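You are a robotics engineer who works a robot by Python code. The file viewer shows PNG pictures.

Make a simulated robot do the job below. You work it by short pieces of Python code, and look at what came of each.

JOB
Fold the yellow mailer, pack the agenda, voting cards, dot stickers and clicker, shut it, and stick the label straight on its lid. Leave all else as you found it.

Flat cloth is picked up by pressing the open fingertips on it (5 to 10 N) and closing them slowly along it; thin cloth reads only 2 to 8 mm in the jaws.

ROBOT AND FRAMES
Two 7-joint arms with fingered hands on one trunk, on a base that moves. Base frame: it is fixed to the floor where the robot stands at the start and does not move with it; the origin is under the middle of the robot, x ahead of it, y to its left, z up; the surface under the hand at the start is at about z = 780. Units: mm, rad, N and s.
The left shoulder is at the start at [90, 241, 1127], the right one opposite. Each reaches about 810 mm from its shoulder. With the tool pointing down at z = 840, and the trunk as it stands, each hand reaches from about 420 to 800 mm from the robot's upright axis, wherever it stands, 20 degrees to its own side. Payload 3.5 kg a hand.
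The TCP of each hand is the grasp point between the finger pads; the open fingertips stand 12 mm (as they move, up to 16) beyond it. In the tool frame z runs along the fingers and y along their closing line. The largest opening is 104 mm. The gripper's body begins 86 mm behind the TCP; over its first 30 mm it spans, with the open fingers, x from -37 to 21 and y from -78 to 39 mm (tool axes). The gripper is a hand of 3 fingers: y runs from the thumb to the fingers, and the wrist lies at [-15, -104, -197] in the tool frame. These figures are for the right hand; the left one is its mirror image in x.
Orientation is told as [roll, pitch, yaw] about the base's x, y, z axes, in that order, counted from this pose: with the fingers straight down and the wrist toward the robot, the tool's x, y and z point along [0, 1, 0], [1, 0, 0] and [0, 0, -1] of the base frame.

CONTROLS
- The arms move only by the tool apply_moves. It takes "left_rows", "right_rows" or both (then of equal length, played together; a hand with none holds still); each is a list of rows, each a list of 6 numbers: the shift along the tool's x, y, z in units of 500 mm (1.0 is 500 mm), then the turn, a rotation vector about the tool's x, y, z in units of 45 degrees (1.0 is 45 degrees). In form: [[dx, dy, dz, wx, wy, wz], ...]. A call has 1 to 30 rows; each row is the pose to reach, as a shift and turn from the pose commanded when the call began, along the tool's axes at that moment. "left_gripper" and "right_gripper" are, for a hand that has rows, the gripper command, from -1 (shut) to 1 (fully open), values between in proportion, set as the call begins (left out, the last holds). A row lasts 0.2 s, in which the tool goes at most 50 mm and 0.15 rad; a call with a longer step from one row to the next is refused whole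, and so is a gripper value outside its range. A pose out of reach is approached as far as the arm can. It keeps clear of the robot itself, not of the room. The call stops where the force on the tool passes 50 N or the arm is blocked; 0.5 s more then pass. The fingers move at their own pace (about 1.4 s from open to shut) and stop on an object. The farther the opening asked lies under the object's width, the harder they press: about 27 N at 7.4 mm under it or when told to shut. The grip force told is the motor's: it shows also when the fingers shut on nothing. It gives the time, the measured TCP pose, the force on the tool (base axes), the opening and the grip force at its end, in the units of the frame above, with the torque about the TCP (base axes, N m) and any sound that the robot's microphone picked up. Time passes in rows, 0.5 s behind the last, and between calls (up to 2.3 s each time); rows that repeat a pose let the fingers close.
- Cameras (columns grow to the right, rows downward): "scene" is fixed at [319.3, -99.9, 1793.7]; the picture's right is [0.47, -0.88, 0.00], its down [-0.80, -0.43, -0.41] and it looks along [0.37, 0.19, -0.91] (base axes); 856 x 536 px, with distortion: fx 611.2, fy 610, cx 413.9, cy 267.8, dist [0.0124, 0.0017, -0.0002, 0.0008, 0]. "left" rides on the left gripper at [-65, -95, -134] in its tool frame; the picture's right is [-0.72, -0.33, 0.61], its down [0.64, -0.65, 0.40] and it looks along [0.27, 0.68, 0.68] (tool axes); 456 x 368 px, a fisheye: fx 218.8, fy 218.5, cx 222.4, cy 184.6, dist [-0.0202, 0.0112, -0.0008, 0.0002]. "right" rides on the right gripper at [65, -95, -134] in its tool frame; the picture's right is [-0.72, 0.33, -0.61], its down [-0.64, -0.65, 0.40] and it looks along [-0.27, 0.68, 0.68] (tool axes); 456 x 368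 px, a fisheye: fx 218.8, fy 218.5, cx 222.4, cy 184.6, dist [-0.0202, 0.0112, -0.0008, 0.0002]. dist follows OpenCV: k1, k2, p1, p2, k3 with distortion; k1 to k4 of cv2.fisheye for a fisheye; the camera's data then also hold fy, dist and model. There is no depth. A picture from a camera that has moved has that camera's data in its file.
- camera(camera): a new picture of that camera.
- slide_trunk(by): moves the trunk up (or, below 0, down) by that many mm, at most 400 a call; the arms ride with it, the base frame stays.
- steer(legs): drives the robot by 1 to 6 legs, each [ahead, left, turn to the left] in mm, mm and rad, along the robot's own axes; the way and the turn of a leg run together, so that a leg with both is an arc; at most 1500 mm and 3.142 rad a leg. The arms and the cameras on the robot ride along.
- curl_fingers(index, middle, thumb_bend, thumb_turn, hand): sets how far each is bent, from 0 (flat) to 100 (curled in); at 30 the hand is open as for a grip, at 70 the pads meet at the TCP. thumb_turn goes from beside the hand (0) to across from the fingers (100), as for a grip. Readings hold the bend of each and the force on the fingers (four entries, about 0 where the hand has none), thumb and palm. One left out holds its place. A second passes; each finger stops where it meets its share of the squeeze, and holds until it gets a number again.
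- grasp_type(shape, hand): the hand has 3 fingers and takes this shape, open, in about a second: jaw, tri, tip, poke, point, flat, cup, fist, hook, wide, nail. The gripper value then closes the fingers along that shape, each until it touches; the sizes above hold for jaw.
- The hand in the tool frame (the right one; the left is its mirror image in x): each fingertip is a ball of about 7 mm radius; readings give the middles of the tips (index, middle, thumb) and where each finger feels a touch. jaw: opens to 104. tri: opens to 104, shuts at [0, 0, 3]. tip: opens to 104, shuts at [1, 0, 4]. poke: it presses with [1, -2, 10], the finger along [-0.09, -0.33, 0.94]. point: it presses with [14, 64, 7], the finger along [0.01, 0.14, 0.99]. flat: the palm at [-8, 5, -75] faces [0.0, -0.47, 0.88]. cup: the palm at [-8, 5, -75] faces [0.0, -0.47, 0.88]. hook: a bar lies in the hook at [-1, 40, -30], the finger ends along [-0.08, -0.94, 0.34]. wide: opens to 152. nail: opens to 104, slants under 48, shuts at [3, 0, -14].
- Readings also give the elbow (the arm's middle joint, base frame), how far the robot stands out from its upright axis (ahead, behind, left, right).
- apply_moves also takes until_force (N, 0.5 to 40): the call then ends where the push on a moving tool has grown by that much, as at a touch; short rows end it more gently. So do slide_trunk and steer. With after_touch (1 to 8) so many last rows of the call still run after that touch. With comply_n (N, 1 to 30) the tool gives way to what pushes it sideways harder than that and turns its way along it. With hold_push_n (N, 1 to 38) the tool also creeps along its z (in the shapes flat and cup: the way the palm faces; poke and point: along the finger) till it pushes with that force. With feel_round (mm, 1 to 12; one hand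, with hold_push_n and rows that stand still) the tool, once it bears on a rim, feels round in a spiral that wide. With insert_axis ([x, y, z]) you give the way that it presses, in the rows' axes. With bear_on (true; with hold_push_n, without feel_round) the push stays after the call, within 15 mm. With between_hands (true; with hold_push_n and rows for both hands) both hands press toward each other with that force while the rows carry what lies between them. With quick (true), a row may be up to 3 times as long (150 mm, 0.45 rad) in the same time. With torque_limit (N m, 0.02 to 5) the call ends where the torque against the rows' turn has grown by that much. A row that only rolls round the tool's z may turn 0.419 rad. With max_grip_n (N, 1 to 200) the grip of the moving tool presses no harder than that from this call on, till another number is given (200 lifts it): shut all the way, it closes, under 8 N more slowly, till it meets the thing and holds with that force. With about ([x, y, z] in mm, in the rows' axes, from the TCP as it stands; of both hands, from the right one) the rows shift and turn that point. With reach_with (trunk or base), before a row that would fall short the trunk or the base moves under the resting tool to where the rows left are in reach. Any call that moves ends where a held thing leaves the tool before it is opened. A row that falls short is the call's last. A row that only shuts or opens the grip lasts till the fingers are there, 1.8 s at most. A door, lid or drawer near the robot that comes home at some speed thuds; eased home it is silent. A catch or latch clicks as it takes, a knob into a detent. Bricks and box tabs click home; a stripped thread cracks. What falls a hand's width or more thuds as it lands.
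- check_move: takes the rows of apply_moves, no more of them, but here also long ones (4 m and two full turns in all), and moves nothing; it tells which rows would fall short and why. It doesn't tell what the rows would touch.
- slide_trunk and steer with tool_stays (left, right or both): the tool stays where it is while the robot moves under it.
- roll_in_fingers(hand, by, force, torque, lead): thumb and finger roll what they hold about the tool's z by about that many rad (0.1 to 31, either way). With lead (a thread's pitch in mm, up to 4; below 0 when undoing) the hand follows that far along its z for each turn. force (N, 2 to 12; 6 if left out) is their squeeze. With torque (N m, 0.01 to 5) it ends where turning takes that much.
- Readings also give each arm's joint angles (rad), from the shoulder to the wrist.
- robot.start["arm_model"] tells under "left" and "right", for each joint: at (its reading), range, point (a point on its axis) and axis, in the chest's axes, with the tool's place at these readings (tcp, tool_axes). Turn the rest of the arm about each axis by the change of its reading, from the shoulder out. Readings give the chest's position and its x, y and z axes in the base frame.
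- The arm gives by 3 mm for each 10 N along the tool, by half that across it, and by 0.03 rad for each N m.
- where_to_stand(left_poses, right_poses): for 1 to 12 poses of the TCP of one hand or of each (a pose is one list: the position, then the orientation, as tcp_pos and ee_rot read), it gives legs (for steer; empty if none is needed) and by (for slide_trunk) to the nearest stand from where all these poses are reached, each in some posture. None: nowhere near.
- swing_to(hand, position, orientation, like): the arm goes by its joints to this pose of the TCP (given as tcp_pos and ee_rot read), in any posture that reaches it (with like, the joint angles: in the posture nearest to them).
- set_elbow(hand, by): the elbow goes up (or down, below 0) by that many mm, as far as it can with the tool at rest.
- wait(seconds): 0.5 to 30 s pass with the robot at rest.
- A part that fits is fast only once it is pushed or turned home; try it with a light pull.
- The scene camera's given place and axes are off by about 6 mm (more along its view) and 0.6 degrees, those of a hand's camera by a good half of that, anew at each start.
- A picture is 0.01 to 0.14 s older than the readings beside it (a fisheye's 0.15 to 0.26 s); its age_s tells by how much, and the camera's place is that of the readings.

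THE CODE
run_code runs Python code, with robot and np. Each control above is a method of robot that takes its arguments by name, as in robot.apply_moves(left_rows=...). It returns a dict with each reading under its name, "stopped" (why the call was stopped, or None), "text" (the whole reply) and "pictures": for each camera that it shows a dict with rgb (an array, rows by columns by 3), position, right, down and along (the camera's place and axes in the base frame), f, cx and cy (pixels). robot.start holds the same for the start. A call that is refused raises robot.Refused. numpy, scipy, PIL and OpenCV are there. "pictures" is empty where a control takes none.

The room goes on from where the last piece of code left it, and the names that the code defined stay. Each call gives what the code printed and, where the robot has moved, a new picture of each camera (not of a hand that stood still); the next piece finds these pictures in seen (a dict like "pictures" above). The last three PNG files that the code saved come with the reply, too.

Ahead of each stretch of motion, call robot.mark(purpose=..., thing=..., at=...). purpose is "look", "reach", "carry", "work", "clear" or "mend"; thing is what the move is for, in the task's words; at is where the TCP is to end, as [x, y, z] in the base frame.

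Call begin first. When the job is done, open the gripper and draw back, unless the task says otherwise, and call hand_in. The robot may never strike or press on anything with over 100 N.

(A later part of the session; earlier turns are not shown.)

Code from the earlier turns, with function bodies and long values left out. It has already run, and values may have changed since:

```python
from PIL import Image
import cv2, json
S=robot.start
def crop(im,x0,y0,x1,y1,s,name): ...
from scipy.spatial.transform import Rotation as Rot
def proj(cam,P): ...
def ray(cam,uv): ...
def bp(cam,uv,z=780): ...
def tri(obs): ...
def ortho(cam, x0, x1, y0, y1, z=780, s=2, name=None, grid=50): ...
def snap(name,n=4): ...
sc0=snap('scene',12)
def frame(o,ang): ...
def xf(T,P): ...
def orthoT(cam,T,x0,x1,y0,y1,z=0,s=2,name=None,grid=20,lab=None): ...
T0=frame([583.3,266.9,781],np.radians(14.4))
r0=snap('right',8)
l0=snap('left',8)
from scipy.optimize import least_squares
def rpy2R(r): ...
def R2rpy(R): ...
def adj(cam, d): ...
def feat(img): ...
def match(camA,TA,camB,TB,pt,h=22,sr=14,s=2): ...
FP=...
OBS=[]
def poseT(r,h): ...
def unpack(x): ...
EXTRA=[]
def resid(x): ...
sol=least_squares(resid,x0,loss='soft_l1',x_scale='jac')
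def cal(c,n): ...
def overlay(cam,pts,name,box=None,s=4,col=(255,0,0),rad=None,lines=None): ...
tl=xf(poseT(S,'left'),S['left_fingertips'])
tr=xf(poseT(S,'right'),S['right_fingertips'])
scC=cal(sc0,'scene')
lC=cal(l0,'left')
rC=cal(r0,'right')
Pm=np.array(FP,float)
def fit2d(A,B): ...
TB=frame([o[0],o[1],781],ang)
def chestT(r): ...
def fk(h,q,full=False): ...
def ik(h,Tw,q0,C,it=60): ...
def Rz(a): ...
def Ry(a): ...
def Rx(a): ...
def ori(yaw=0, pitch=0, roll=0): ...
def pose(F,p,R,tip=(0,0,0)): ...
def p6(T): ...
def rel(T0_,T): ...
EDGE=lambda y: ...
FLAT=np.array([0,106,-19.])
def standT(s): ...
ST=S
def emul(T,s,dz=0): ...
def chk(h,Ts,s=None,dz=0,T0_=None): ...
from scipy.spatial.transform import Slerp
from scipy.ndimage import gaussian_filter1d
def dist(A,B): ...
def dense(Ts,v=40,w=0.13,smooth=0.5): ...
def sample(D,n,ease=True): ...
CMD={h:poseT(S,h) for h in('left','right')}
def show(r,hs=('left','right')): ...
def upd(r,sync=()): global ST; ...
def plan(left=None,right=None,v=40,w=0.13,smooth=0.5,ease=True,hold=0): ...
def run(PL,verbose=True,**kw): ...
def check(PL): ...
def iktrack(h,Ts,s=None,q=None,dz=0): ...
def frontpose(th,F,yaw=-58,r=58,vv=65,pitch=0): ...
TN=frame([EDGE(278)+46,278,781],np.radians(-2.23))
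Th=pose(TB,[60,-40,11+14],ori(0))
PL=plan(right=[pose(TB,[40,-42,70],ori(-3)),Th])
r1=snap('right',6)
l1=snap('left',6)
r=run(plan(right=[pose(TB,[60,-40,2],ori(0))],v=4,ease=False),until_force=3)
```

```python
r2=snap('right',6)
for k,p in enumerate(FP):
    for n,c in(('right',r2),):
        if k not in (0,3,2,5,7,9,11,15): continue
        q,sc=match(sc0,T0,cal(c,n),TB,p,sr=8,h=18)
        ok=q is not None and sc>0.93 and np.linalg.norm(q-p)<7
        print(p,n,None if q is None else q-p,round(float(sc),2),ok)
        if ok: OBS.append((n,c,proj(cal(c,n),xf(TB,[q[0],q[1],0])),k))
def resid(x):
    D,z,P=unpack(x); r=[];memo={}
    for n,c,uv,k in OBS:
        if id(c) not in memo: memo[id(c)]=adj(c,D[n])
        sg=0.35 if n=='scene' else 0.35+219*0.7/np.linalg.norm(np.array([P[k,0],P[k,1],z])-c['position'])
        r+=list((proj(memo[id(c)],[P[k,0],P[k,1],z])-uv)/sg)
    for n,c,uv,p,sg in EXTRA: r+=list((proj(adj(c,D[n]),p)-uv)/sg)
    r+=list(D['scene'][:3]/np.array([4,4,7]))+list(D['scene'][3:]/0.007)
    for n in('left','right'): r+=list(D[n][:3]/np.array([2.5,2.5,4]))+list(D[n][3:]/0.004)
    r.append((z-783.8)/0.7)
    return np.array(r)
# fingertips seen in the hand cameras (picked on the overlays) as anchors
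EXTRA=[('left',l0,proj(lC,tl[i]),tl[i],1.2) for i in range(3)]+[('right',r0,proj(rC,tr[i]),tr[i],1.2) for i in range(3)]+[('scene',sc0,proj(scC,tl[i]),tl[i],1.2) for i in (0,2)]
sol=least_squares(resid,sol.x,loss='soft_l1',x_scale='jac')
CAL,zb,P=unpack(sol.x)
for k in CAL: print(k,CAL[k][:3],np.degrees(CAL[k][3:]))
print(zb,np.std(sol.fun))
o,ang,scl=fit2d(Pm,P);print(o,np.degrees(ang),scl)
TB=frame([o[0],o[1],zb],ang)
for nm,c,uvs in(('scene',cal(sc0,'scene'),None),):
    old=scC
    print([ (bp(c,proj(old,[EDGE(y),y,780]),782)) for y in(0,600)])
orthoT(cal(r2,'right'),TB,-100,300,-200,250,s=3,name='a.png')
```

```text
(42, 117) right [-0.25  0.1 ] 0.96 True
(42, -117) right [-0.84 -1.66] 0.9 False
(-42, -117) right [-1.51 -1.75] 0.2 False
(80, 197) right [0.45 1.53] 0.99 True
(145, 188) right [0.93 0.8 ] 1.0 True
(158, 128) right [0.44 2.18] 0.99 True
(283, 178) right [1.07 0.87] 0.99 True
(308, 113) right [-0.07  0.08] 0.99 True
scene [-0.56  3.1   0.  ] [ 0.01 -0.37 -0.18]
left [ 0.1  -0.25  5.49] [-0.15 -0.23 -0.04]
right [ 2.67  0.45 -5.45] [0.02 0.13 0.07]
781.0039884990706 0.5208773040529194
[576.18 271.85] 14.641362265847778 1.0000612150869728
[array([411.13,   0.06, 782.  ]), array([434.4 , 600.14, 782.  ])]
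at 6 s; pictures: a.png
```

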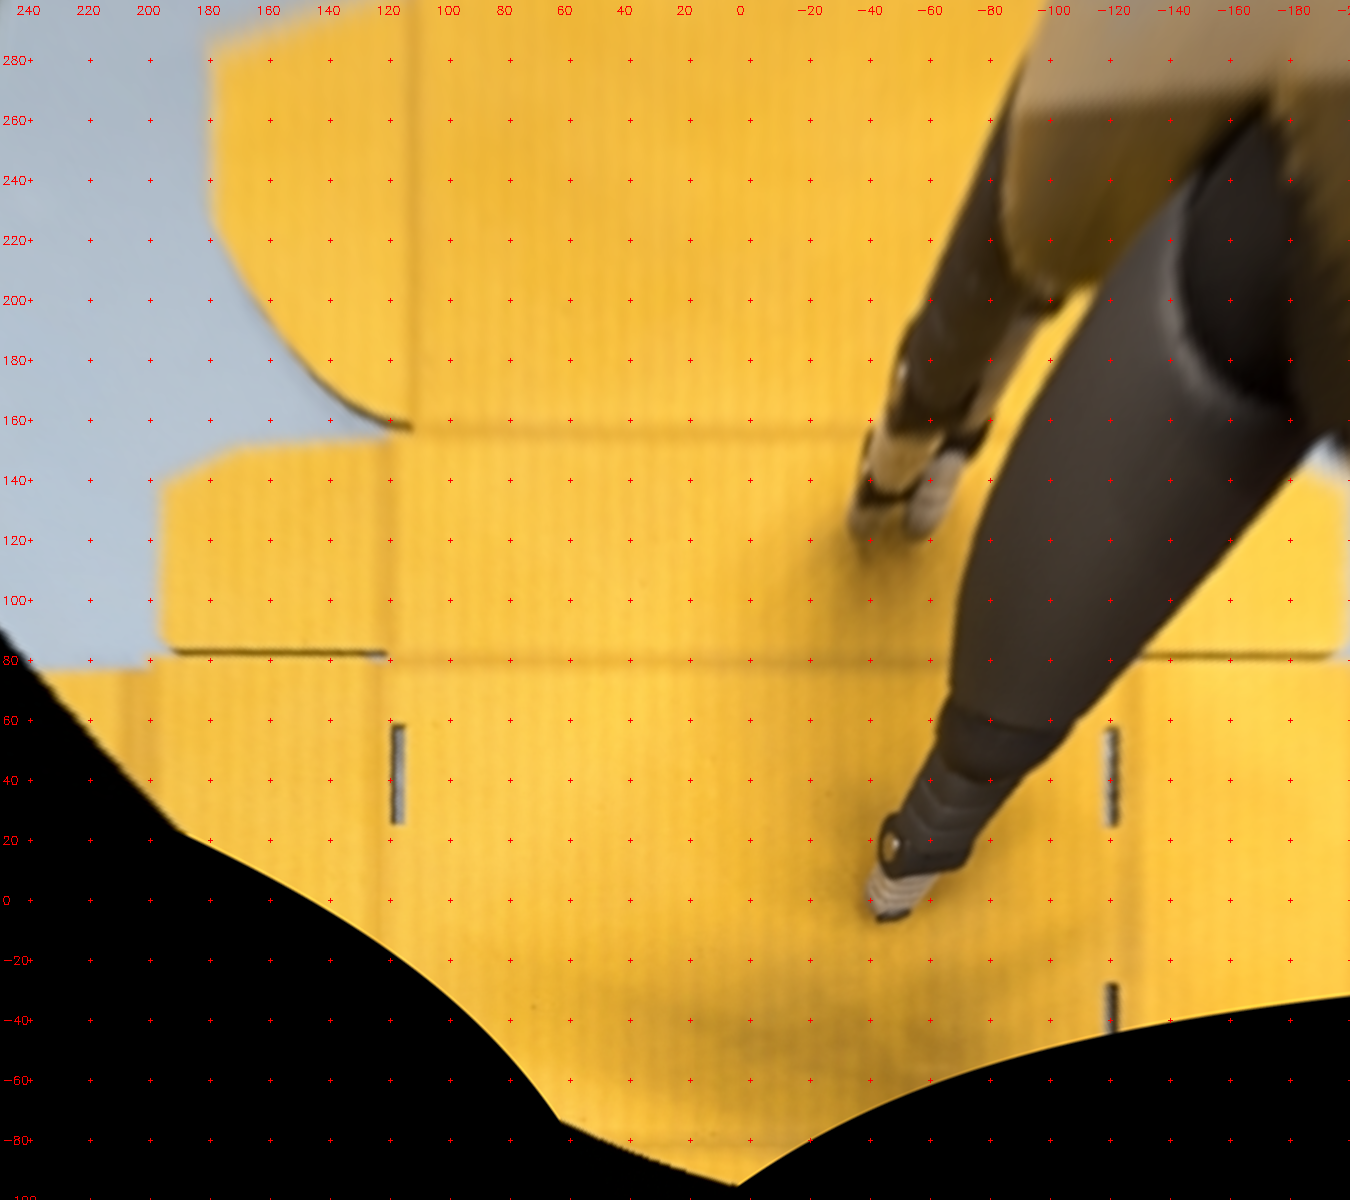

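```python
TB[2,3]=781.5;TN[2,3]=781.5
Tc=CMD['right'];loc=np.linalg.inv(TB)@Tc;print(loc[:3,3])
Te=pose(TN,loc[:3,3],ori(0,0.7));Ts=pose(TB,loc[:3,3],ori(0,0.7))
robot.mark(purpose='carry',thing='yellow mailer',at=[float(v) for v in Te[:3,3]])
PL=plan(right=[Te],v=11,w=0.03)
PL['right']=[Ts,Ts,Ts]+[T for T in sample(dense([Ts,Te]),13)]
r=run(PL,hold_push_n=7,bear_on=True)
print(r['right_touch'],r['text'].split('\n')[-1])
s2=cal(snap('scene'),'scene')
orthoT(s2,TN,-180,400,-340,320,s=2,name='a.png')
```

```text
[ 58.6 -41.2  13.4]
t 9.2 stopped: None sound: []
  right [525.4 234.4 792.1] [ 0.29 -1.38 -1.89] F [2.6, 0.7, 6.8] open 99.0 g 0.1 ff [0.0, 6.1, 0.0, 0.0, 1.2, 0.0] q [ 1.22  0.26 -1.4   1.74  0.39 -1.53  1.38]
[None, [-10.8, 61.5, 11.0], [0.0, -60.2, 8.0]] chest axes: [[0.98, -0.0395, -0.1949], [0.0402, 0.9992, -0.0001], [0.1947, -0.0078, 0.9808]]
at 9 s; pictures: scene, right, a.png
```

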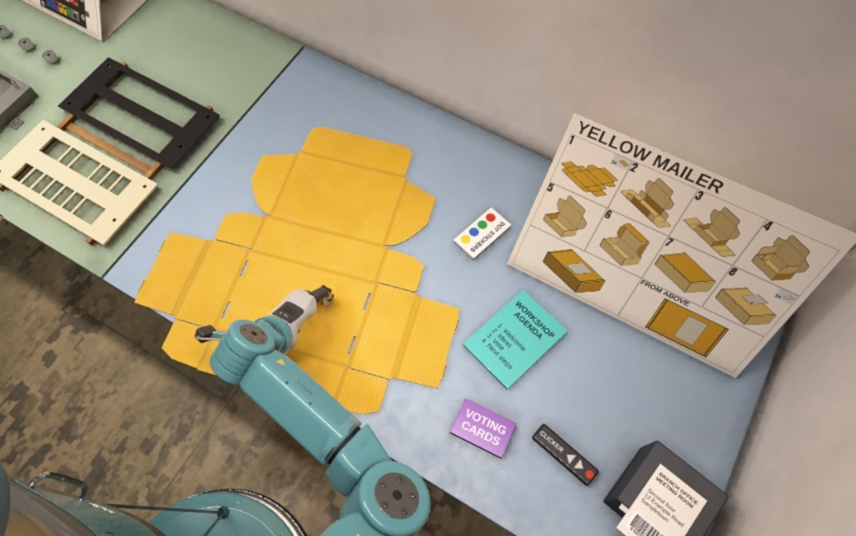

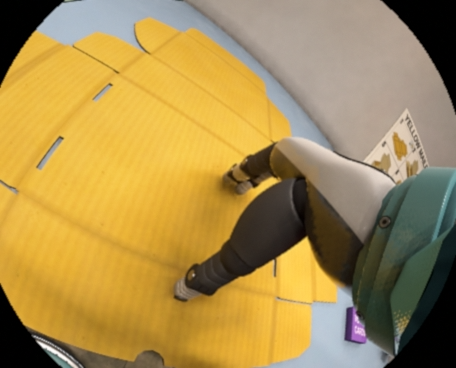

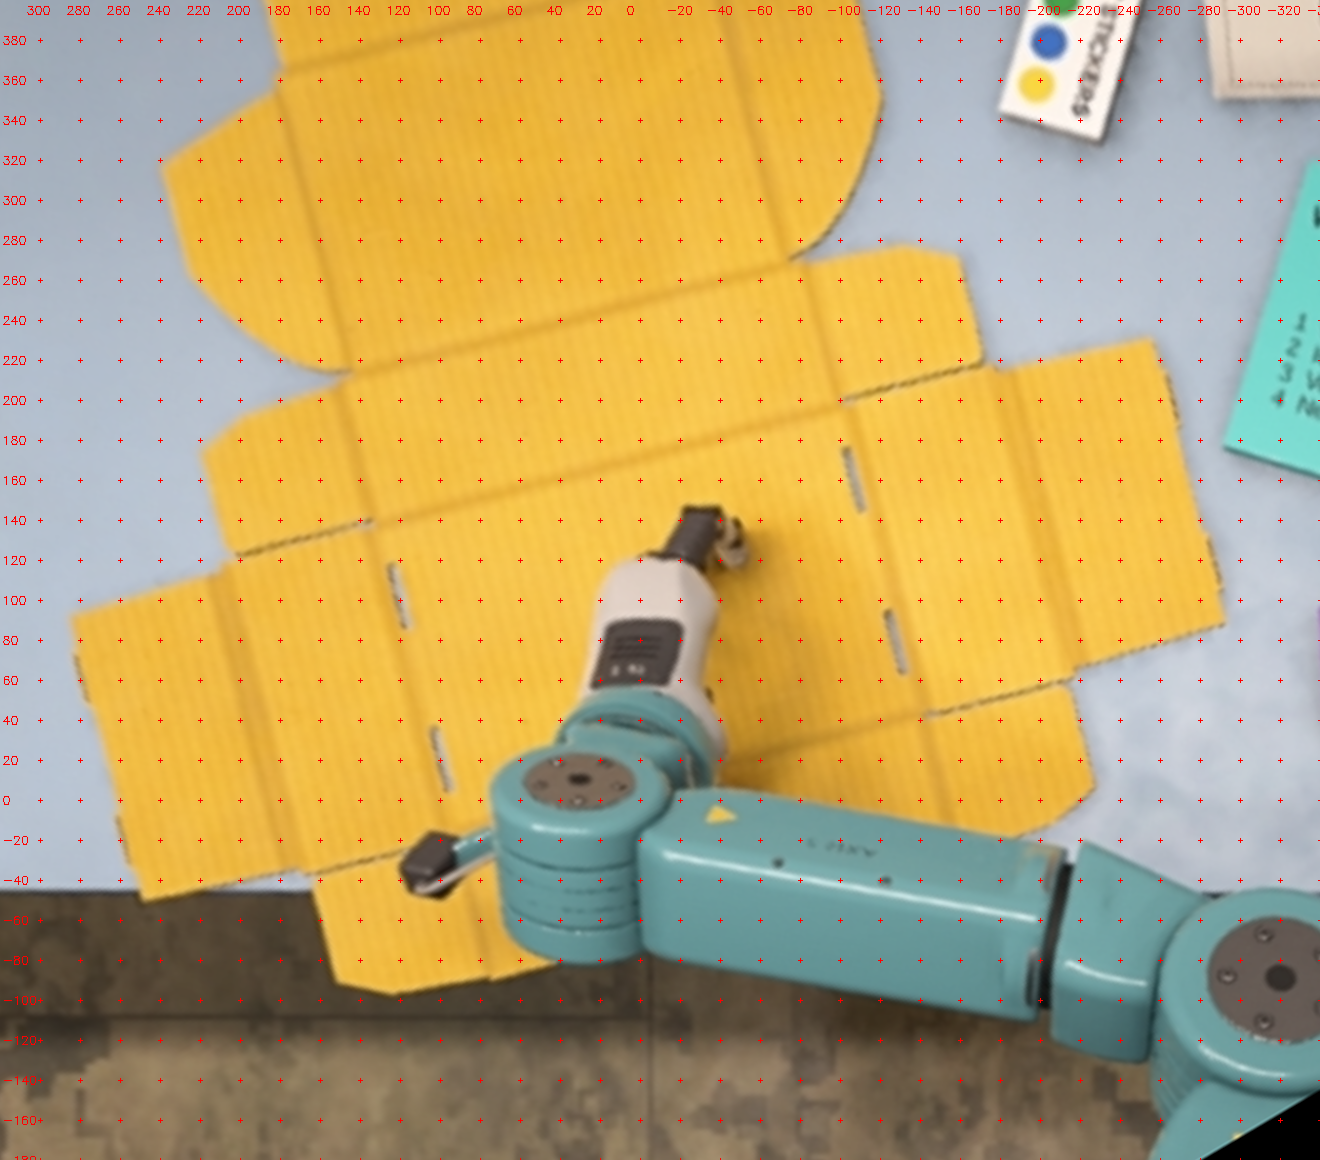

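```python
def locate(cam,Tg,pts,sr=10,h=20,thr=0.9,verbose=False):
    for it in range(2):
        A=[];B=[]
        for p in pts:
            q,sc=match(sc0,T0,cam,Tg,p,sr=sr,h=h)
            if verbose and it==1: print(p,None if q is None else q-p,round(float(sc),2))
            if q is not None and sc>thr: A.append(p);B.append(xf(Tg,[q[0],q[1],0])[:2])
        A=np.array(A,float);B=np.array(B)
        o,ang,scl=fit2d(A,B);Rm=np.array([[np.cos(ang),-np.sin(ang)],[np.sin(ang),np.cos(ang)]]);o=B.mean(0)-Rm@A.mean(0)
        Tg=frame([o[0],o[1],Tg[2,3]],ang)
    print('blank',o,np.degrees(ang).round(2),'n',len(A),'scale',round(scl,4),'rms',np.sqrt(((A@Rm.T+o-B)**2).mean()).round(2));return Tg
TB=locate(s2,TN@frame([91,-3,0],np.radians(14.3)),FP)
robot.mark(purpose='mend',thing='yellow mailer',at=[float(v) for v in pose(TB,[78,-40,-5],ori(0))[:3,3]])
r=upd(robot.grasp_type(shape='wide',hand='right'),('right',));show(r,['right']);print(r['right_fingertips'],r['right_bend'])
```

```text
blank [557.26 270.4 ] 12.27 n 18 scale 0.9993 rms 0.35
t 10.1 stopped: None sound: []
  right [523.2 234.6 788.7] [ 0.17 -0.46 -2.06] F [-0.1, -0.3, 0.3] open 149.7 g 0.0 ff [0.0, 0.1, 0.0, 0.0, 0.1, 0.0] q [ 1.21  0.26 -1.4   1.73  0.4  -1.53  1.38]
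[[6.5, 81.9, -12.1], [-10.7, 82.2, -12.2], [1.1, -82.8, -14.9]] [14.0, 17.0, 0.0, 100.0]
at 10 s; pictures: scene, right
```

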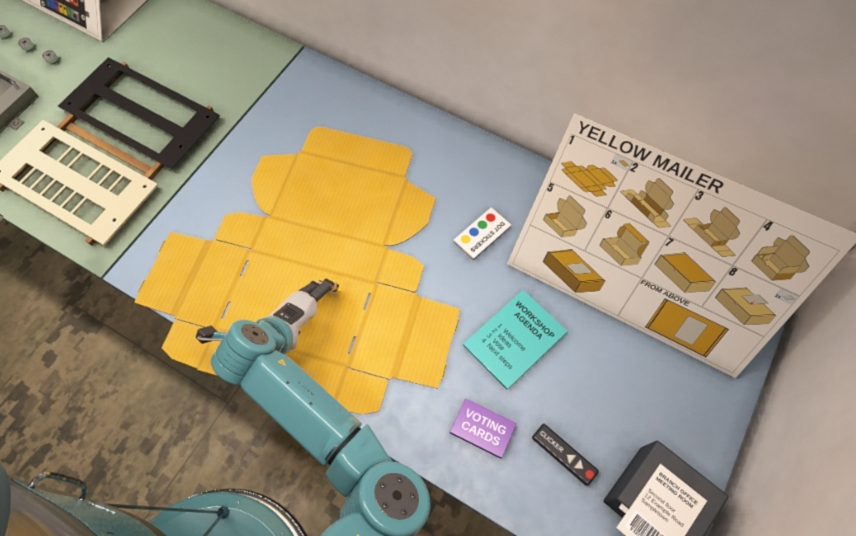

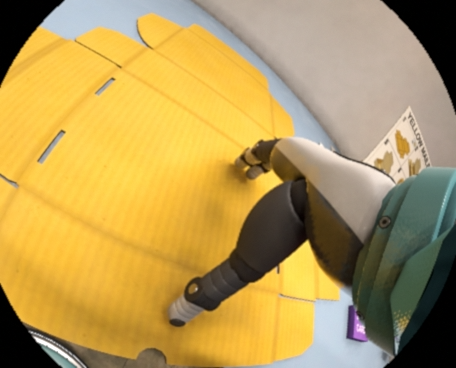

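```python
Tt=pose(TB,[78,-40,-5],ori(0,1))
robot.mark(purpose='reach',thing='yellow mailer',at=[float(v) for v in Tt[:3,3]])
r=run(plan(right=[pose(TB,[70,-40,8],ori(0,1)),pose(TB,[78,-40,-1],ori(0,1))],v=25,w=0.08,smooth=0.3))
r=run(plan(right=[pose(TB,[78,-40,-12],ori(0,1))],v=3,ease=False),until_force=3);print(r.get('right_touch'),r['right_fingertips'])
loc=(np.linalg.inv(TB)@CMD['right'])[:3,3];print(loc)
Ts=pose(TB,loc,ori(0,1));Te=pose(TN,loc,ori(0,1))
full=sample(dense([Ts,Te]),14)
robot.mark(purpose='carry',thing='yellow mailer',at=[float(v) for v in Te[:3,3]])
r=run({'right':[Ts,Ts]+full},hold_push_n=7,bear_on=True);print(r.get('right_touch'),r['right_fingertips'])
s2=cal(snap('scene'),'scene')
orthoT(s2,TN,-180,400,-340,320,s=2,name='a.png')
```

```text
t 11.8 stopped: None sound: []
  right [642.  246.  782.3] [ 0.06 -1.2  12.32] F [0.2, 0.4, -0.1] open 151.5 g 0.1 ff [0.1, 0.0, 0.0, 0.1, 0.0, 0.0] q [ 1.33  0.12 -1.36  1.13  0.62 -1.04  0.87]
t 13.2 stopped: stopped in row 4 (right hand): the force on the tool changed by as much as was asked; the commanded pose now lies on the row's line, as far along as the tool got sound: []
  right [643.1 246.4 776.9] [ 0.06 -1.15 12.32] F [-0.9, -0.8, 0.8] open 151.5 g 0.0 ff [0.0, 0.1, 0.0, 0.0, 1.8, 0.0] q [ 1.32  0.1  -1.36  1.11  0.62 -1.03  0.87]
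[None, None, [-0.6, -83.5, -8.6]] [[5.2, 82.9, -14.0], [-10.8, 82.9, -14.2], [-0.2, -84.6, -15.2]]
[ 78.78 -41.69  -4.6 ]
t 16.8 stopped: None sound: []
  right [546.1 234.6 773.7] [ 0.29 -0.92 -2.35] F [1.5, -0.1, 6.3] open 151.5 g 0.0 ff [0.0, 2.8, 0.0, 0.0, 3.8, 0.1] q [ 1.18  0.23 -1.36  1.61  0.36 -1.46  1.32]
[None, [-11.2, 88.2, -6.7], [-0.1, -83.1, -8.5]] [[5.2, 82.9, -14.0], [-11.5, 84.0, -14.1], [0.0, -84.5, -15.7]]
at 17 s; pictures: scene, right, a.png
```

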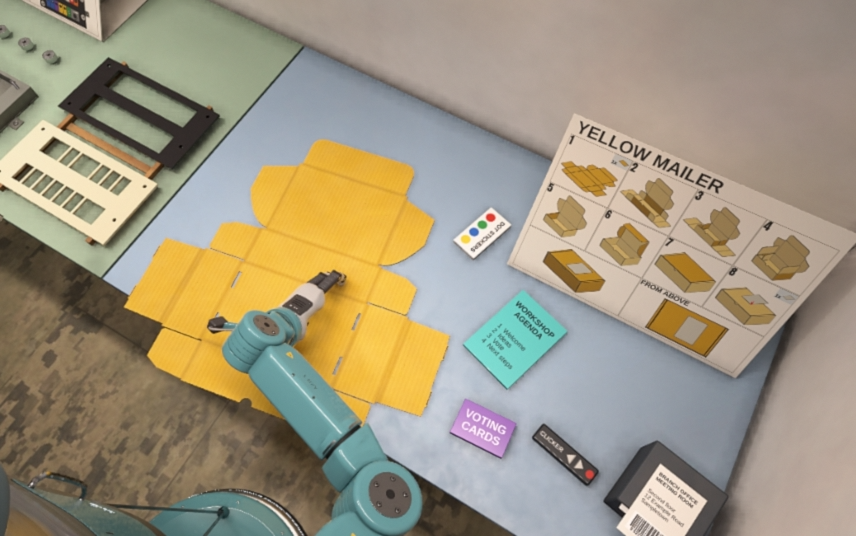

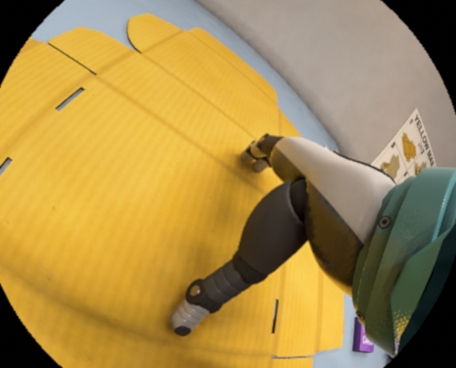

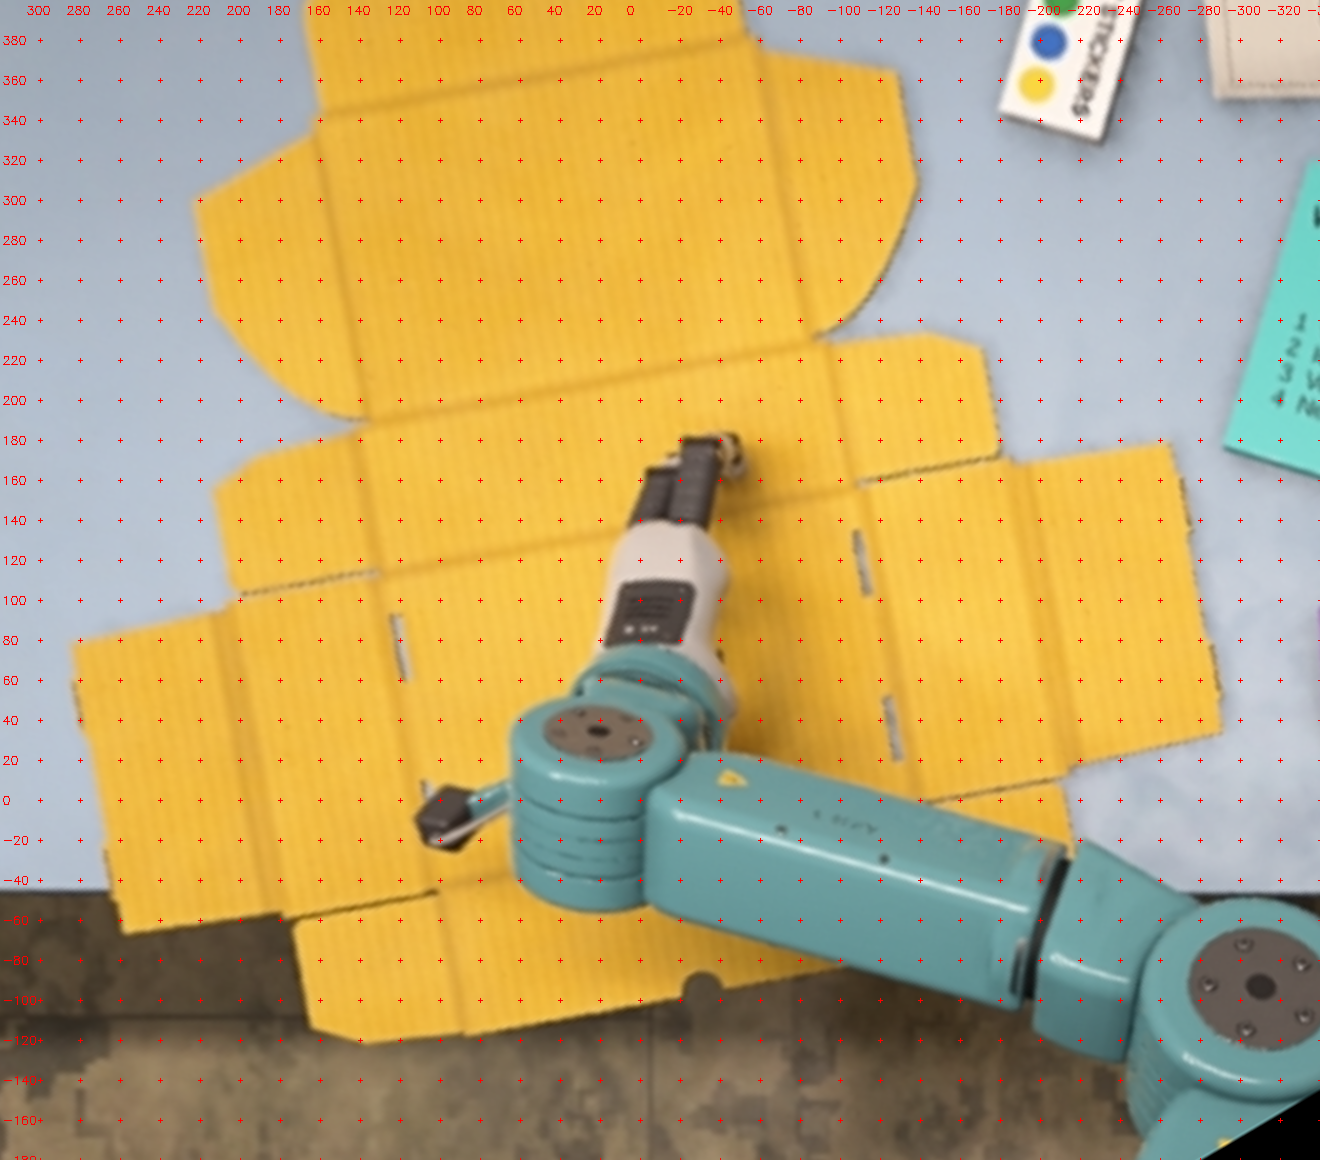

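```python
TB=locate(s2,TN@frame([55,-3,0],np.radians(9.8)),FP)
def resync(h):
    T=poseT(ST,h);F=np.array(ST[h+'_contact_force']);T=T.copy();T[:3,3]-=F*np.array([0.3,0.3,0.45]);CMD[h]=T
resync('right')
Tt=pose(TB,[78,-40,18],ori(0,4))
robot.mark(purpose='mend',thing='yellow mailer',at=[float(v) for v in Tt[:3,3]])
T1=CMD['right'].copy();T1[2,3]+=18
r=run(plan(right=[T1,Tt],v=25,w=0.08,smooth=0.3))
r=upd(robot.curl_fingers(index=12,middle=12,hand='right'));print(r['right_fingertips'],r['right_bend'])
```

```text
blank [522.94 272.26] 8.24 n 18 scale 0.9995 rms 0.6
t 18.3 stopped: None sound: []
  right [606.2 244.5 799.5] [-0.17 -4.01  8.31] F [-1.1, 0.1, 0.1] open 150.9 g 0.2 ff [0.1, 0.0, 0.0, 0.1, 0.1, 0.0] q [ 1.26  0.2  -1.33  1.43  0.45 -1.24  1.06]
[[9.7, 82.9, -10.8], [-11.0, 86.5, -4.0], [-0.4, -84.3, -15.8]] [11.0, 14.0, 0.0, 100.0]
at 19 s; pictures: scene, right
```

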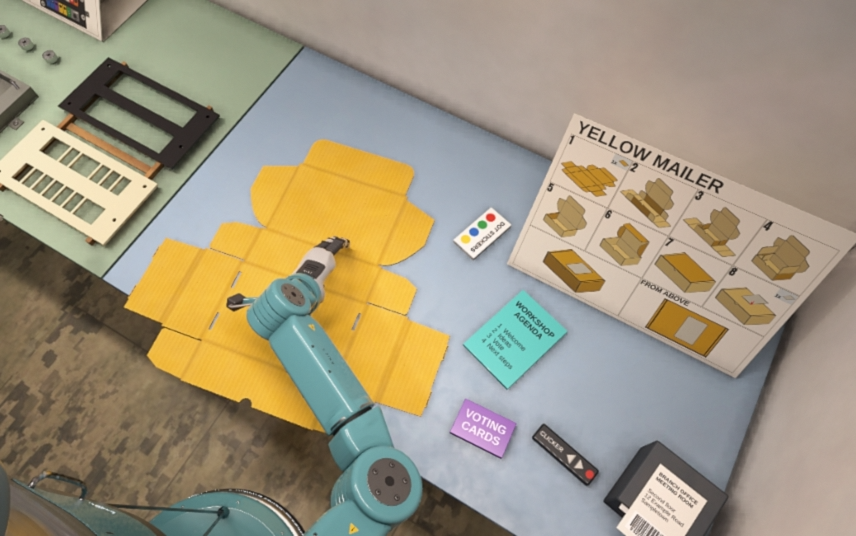

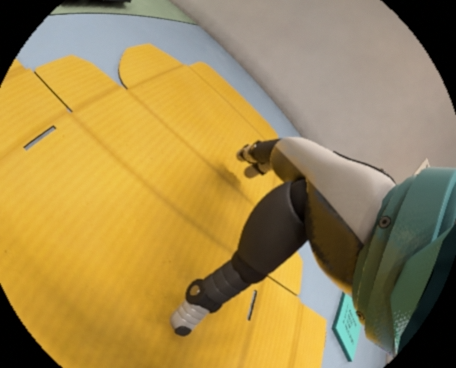

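```python
r=run(plan(right=[pose(TB,[78,-40,-8],ori(0,4))],v=5,ease=False),until_force=4);print(r.get('right_touch'),r['right_fingertips'])
loc=(np.linalg.inv(TB)@CMD['right'])[:3,3];print(loc)
tc=r.get('right_touch');ok=True
if tc and tc[1] is not None: ok=(tc[1][1]-r['right_fingertips'][1][1])<2
print('pad',ok)
if ok:
    Ts=pose(TB,loc,ori(0,4));Te=pose(TN,loc,ori(0,4))
    full=sample(dense([Ts,Te]),11)
    robot.mark(purpose='carry',thing='yellow mailer',at=[float(v) for v in Te[:3,3]])
    r=run({'right':[Ts,Ts,Ts]+full},hold_push_n=9,bear_on=True);print(r.get('right_touch'),r['right_fingertips'])
    s2=cal(snap('scene'),'scene')
    orthoT(s2,TN,-180,400,-340,320,s=2,name='a.png')
```

```text
t 21.4 stopped: stopped in row 6 (right hand): the force on the tool changed by as much as was asked; the commanded pose now lies on the row's line, as far along as the tool got sound: []
  right [605.3 243.4 779.6] [-0.23 -3.84  8.25] F [-0.3, -0.3, 2.5] open 152.7 g 0.9 ff [0.1, 0.0, 0.0, 0.1, 2.3, 0.0] q [ 1.25  0.19 -1.36  1.39  0.44 -1.19  1.08]
[None, None, [0.1, -84.1, -8.9]] [[9.7, 82.9, -10.8], [-11.3, 89.1, -6.1], [-0.4, -84.3, -15.8]]
[ 77.37 -40.36  -1.9 ]
pad True
t 24.7 stopped: None sound: []
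  right [544.6 234.8 777.1] [ 0.   -3.5  -2.35] F [3.4, -1.4, 9.6] open 152.8 g 4.8 ff [0.0, 2.0, 0.0, 0.1, 7.9, 0.1] q [ 1.15  0.23 -1.35  1.65  0.29 -1.48  1.32]
[None, [-11.4, 89.8, -0.4], [-1.3, -84.4, -9.6]] [[9.7, 82.9, -10.8], [-10.9, 90.9, -5.3], [-0.4, -84.0, -16.0]]
at 25 s; pictures: scene, right, a.png
```

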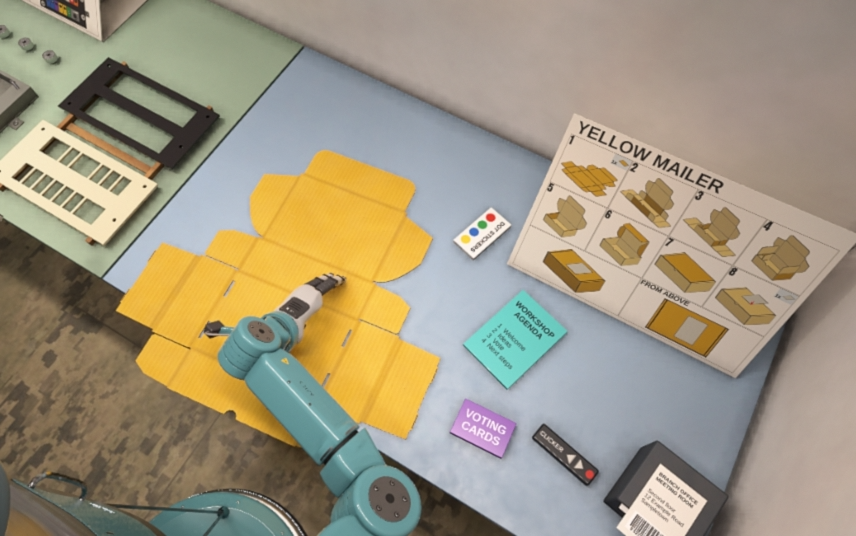

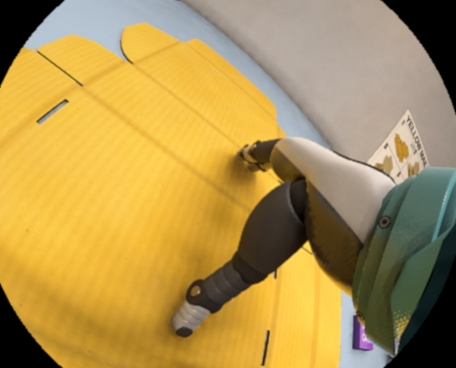

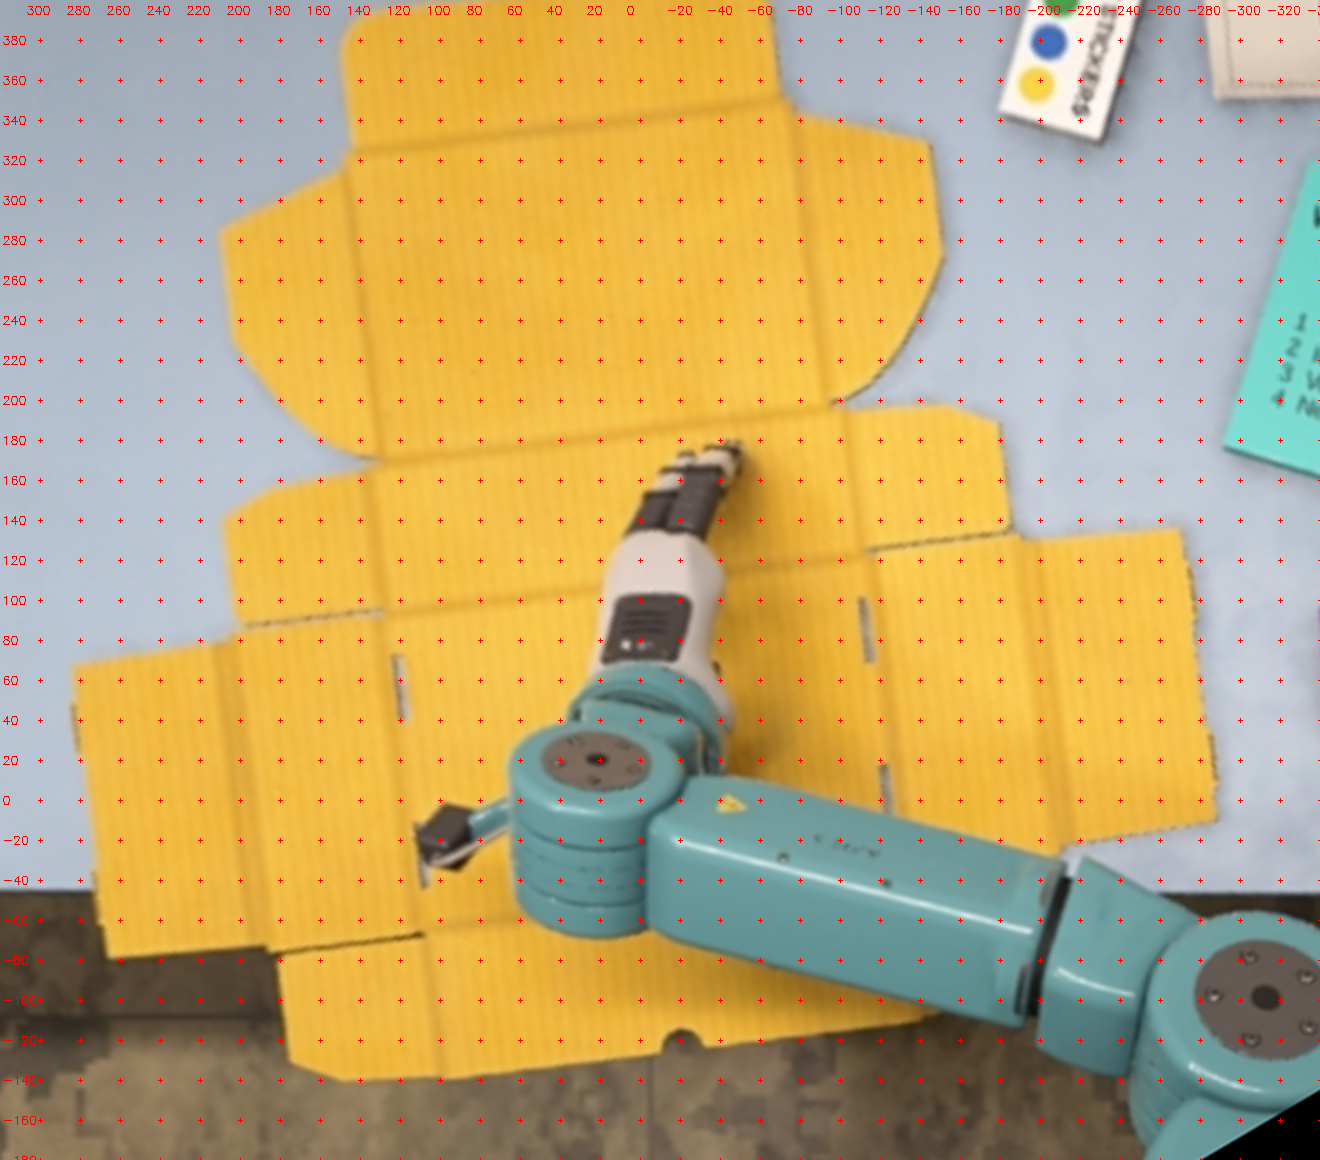

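```python
TB=locate(s2,TN@frame([28,-3,0],np.radians(6.6)),FP)
resync('right')
robot.mark(purpose='reach',thing='front wall of the yellow mailer',at=[float(v) for v in frontpose(-15,TB,-65,pitch=18)[:3,3]])
r=upd(robot.grasp_type(shape='flat',hand='left'));show(r);print(r['left_fingertips'],r['left_bend'])
l3=cal(snap('left'),'left')
overlay(l3,xf(poseT(r,'left'),r['left_fingertips']),'a.png',None,3,rad=7)
print(xf(np.linalg.inv(TB),xf(poseT(r,'right'),r['right_fingertips'])))
```

```text
blank [495.48 274.52] 4.93 n 17 scale 0.9994 rms 0.66
t 25.6 stopped: None sound: []
  left [358.6 698.4 966.3] [-0.06 -0.06 -2.23] F [0.0, 0.9, -0.3] open 0.1 g 0.0 ff [0.0, 0.0, 0.0, 0.0, 0.0, 0.0] q [-0.18  0.9   1.03  2.37  1.28 -1.75  0.19]
  right [544.7 234.7 777.2] [ 0.11 -3.61 -2.29] F [3.5, -1.1, 10.1] open 152.8 g 5.6 ff [0.0, 2.3, 0.1, 0.0, 8.2, 0.0] q [ 1.15  0.23 -1.35  1.65  0.29 -1.48  1.32]
[[-10.9, 92.6, -20.1], [10.8, 103.6, -16.4], [-48.9, 51.5, -44.0]] [2.0, 1.0, 33.0, 18.0]
[[128.24 -44.61  11.72]
 [132.48 -64.99   5.99]
 [-38.61 -33.67   6.38]]
at 26 s; pictures: scene, left, a.png
```

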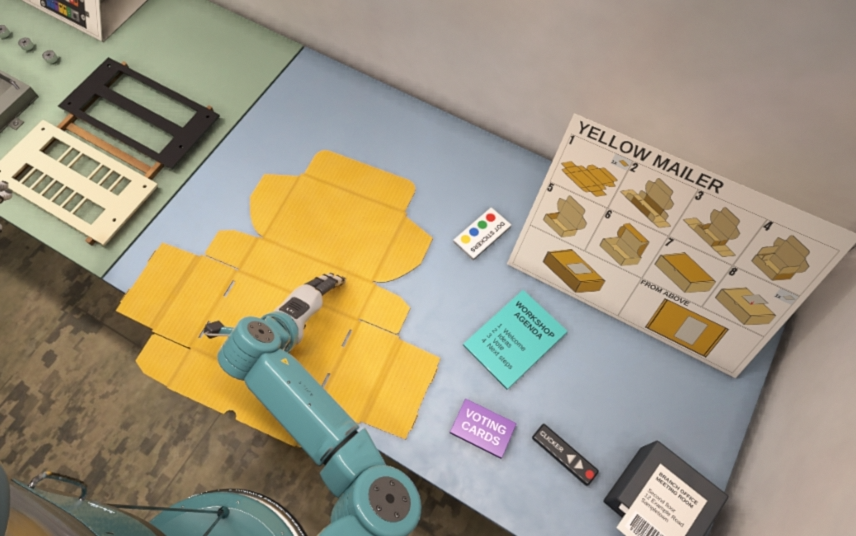

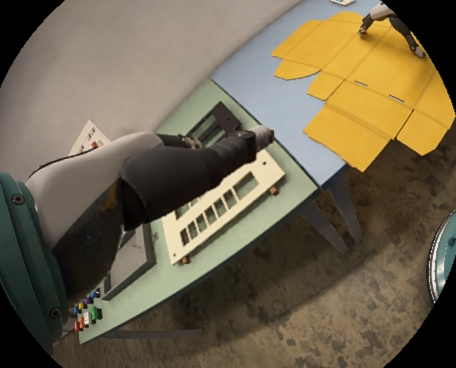

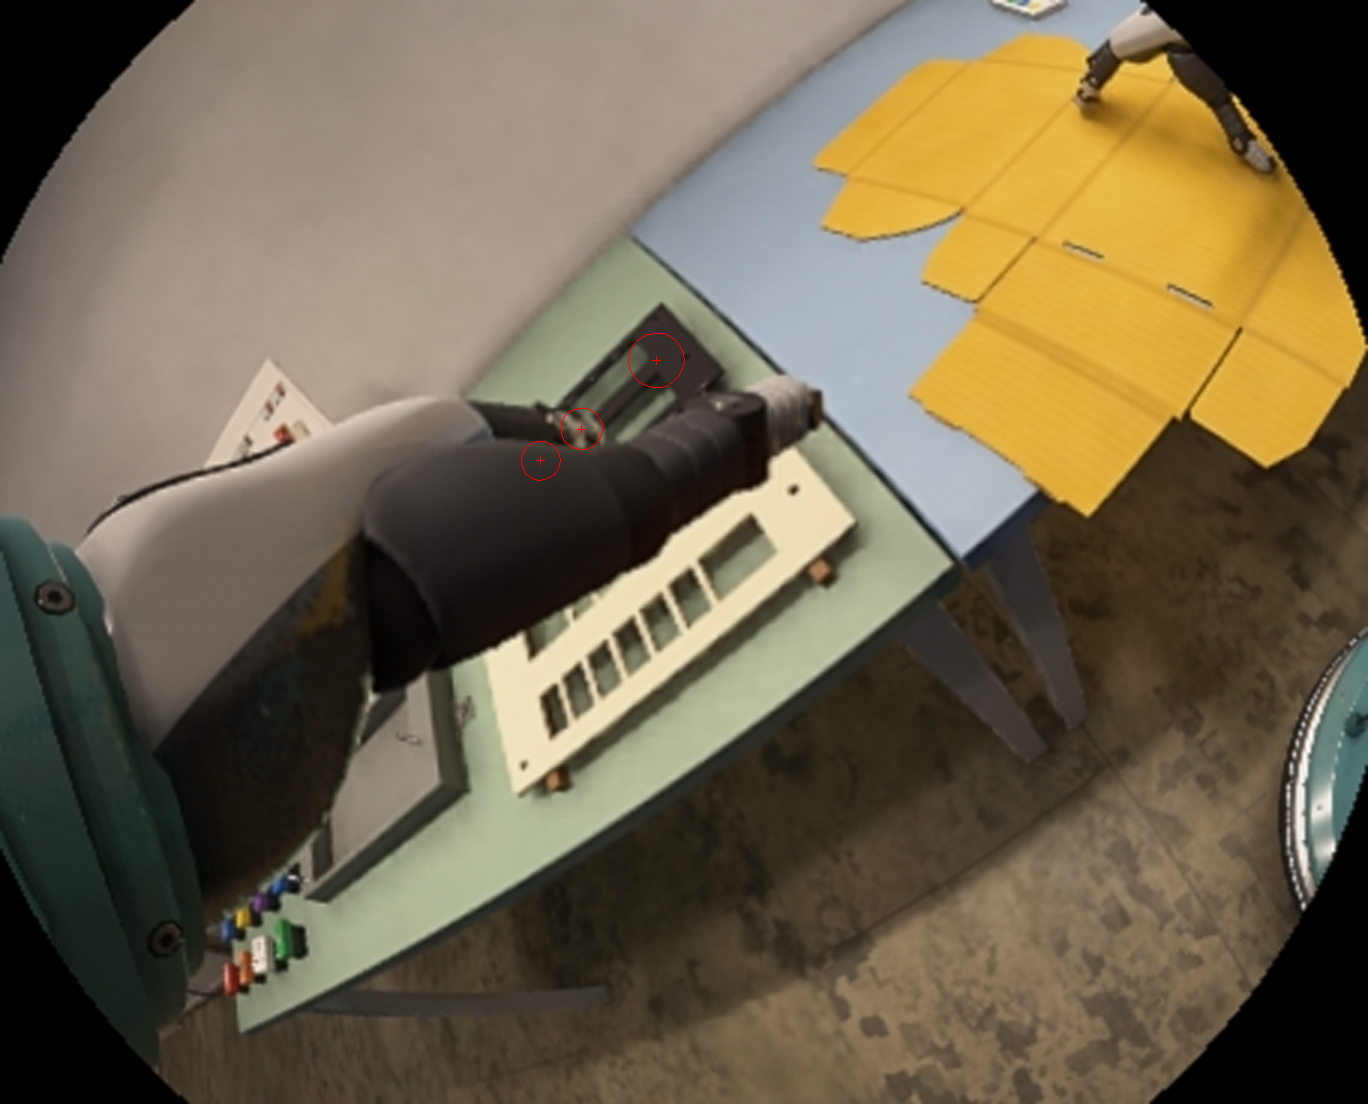

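```python
r=upd(robot.wait(seconds=0.5));print(r['left_fingertips'],r['left_bend'])
def handcaps(h,tips):
    m=np.array([1 if h=='right' else -1,1,1.]);t=np.array(tips,float)
    C=[((-15,-104,-197),(-15,-80,-165),40),((-12,-62,-140),(-3,12,-88),24),((65,-95,-134),(65,-95,-134),19),((65,-95,-134),(20,-90,-165),9)]
    C=[(np.array(a)*m,np.array(b)*m,rr) for a,b,rr in C]
    for i,(mc,L) in enumerate((((10,14,-74),90),((-11,18,-76),102))):
        mc=np.array(mc)*m;d=t[i]-mc;l=np.linalg.norm(d);n=np.array([0,d[2],-d[1]]);n/=np.linalg.norm(n)
        hgt=np.sqrt(max((L/2)**2-(l/2)**2,0))*0.85
        k=mc+d*0.5+n*hgt;C+=[(mc,k,10),(k,t[i],8)]
    b=np.array([5,-25,-92])*m;k=(b+t[2])/2;C+=[(b,k,16),(k,t[2],9)]
    return C
def drawhand(cam,h,T,tips,name,box=None,s=4):
    pts=[];
    c=overlay(cam,[],None,box,s);x0,y0=(box or (0,0))[:2]
    for a,b,rr in handcaps(h,tips):
        for f in np.linspace(0,1,4):
            p=xf(T,a+(b-a)*f);d=p-cam['position'];e=np.cross(d,[0.3,0.5,0.8]);e/=np.linalg.norm(e);g=np.cross(d,e);g/=np.linalg.norm(g)
            q=(proj(cam,np.array([p+rr*(np.cos(u)*e+np.sin(u)*g) for u in np.linspace(0,6.3,24)]))-[x0,y0]+0.5)*s
            cv2.polylines(c,[np.int32(q)],True,(255,0,0),1)
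    Image.fromarray(c).save(name)
l3=cal(snap('left'),'left');s3=cal(snap('scene'),'scene')
drawhand(l3,'right',poseT(r,'right'),r['right_fingertips'],'a.png',(340,0,456,80),10)
drawhand(s3,'right',poseT(r,'right'),r['right_fingertips'],'b.png',(180,250,380,400),6)
FL=np.array(r['left_fingertips'][1])
def frontpose(th,F,yaw=-68,r=60,vv=70,pitch=15,tip=None):
    a=np.radians(th);p=[-80-r*np.cos(a)-8*np.sin(a),vv,r*np.sin(a)-8*np.cos(a)]
    return pose(F,p,ori(yaw,pitch),FL if tip is None else tip)
app=[pose(TB,[-120,330,140],ori(-35,5),FL),pose(TB,[-195,170,10],ori(-62,15),FL),pose(TB,[-180,110,-25],ori(-68,18),FL),pose(TB,[-143,75,-28],ori(-68,18),FL)]
PL=plan(left=app,v=40,w=0.12);check(PL);iktrack('left',PL['left'][::2])
arc=[frontpose(t,TB,pitch=18-6*max(t,0)/120) for t in range(-10,121,10)]
iktrack('left',arc[::2])
print(xf(np.linalg.inv(TB),xf(CMD['left'],FL)))
```

```text
[[-10.5, 93.1, -19.9], [10.9, 105.6, -19.5], [-40.6, 56.6, -47.1]] [1.0, 0.0, 32.0, 0.0]
left 14 left hand would fall short: row 4, 5, 6, 7, 8, 9 (row 4: joint 4 at its end (1 is at the shoulder); short by 21.0 mm and 0.07 rad; another posture of the arm reaches the last pose; with reach_with the robot looks for a place from which the rows are in reach)
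left 
    [-0.2   0.83  1.07  2.4   1.3  -1.75  0.12] 0 0.0 elbow [ 50. 739. 951.] wrist [ 242.  717. 1154.]
    [-0.29  0.58  1.18  2.49  1.43 -1.75 -0.21] 2 0.01 elbow [  6. 688. 912.] wrist [ 196.  717. 1115.]
    [-0.4   0.36  1.22  2.49  1.55 -1.73 -0.58] 11 0.03 elbow [-40. 634. 896.] wrist [ 161.  722. 1069.]
    [-0.48  0.15  1.03  2.49  1.48 -1.65 -0.9 ] 10 0.03 elbow [-70. 574. 888.] wrist [ 154.  696. 1004.]
    [-0.53 -0.02  0.81  2.47  1.36 -1.62 -1.2 ] 0 0.0 elbow [-85. 520. 888.] wrist [152. 656. 947.]
    [-0.5  -0.09  0.6   2.35  1.24 -1.58 -1.42] 0 0.0 elbow [-77. 494. 881.] wrist [172. 621. 889.]
    [-0.37 -0.12  0.4   2.24  1.07 -1.53 -1.42] 0 0.0 elbow [-42. 479. 860.] wrist [220. 578. 859.]
    [-0.4   0.24  0.14  2.25  1.13 -1.18 -1.15] 0 0.0 elbow [-39. 578. 870.] wrist [241. 561. 867.]
    [-0.41  0.25  0.15  2.33  1.11 -1.22 -1.08] 0 0.0 elbow [-40. 582. 872.] wrist [238. 560. 890.]
    [-0.38  0.27  0.16  2.4   1.09 -1.28 -0.98] 0 0.0 elbow [-31. 588. 869.] wrist [244. 559. 915.]
    [-0.31  0.3   0.17  2.44  1.07 -1.34 -0.87] 0 0.0 elbow [-12. 594. 863.] wrist [256. 558. 938.]
    [-0.22  0.32  0.16  2.45  1.07 -1.4  -0.79] 0 0.0 elbow [ 15. 601. 855.] wrist [273. 558. 955.]
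    [-0.12  0.35  0.14  2.41  1.06 -1.45 -0.73] 0 0.0 elbow [ 44. 605. 850.] wrist [294. 558. 965.]
    [-0.03  0.36  0.11  2.36  1.05 -1.48 -0.7 ] 0 0.0 elbow [ 69. 608. 847.] wrist [316. 557. 969.]
[  6.52 431.41 204.19]
at 26 s; pictures: scene, a.png, b.png
```

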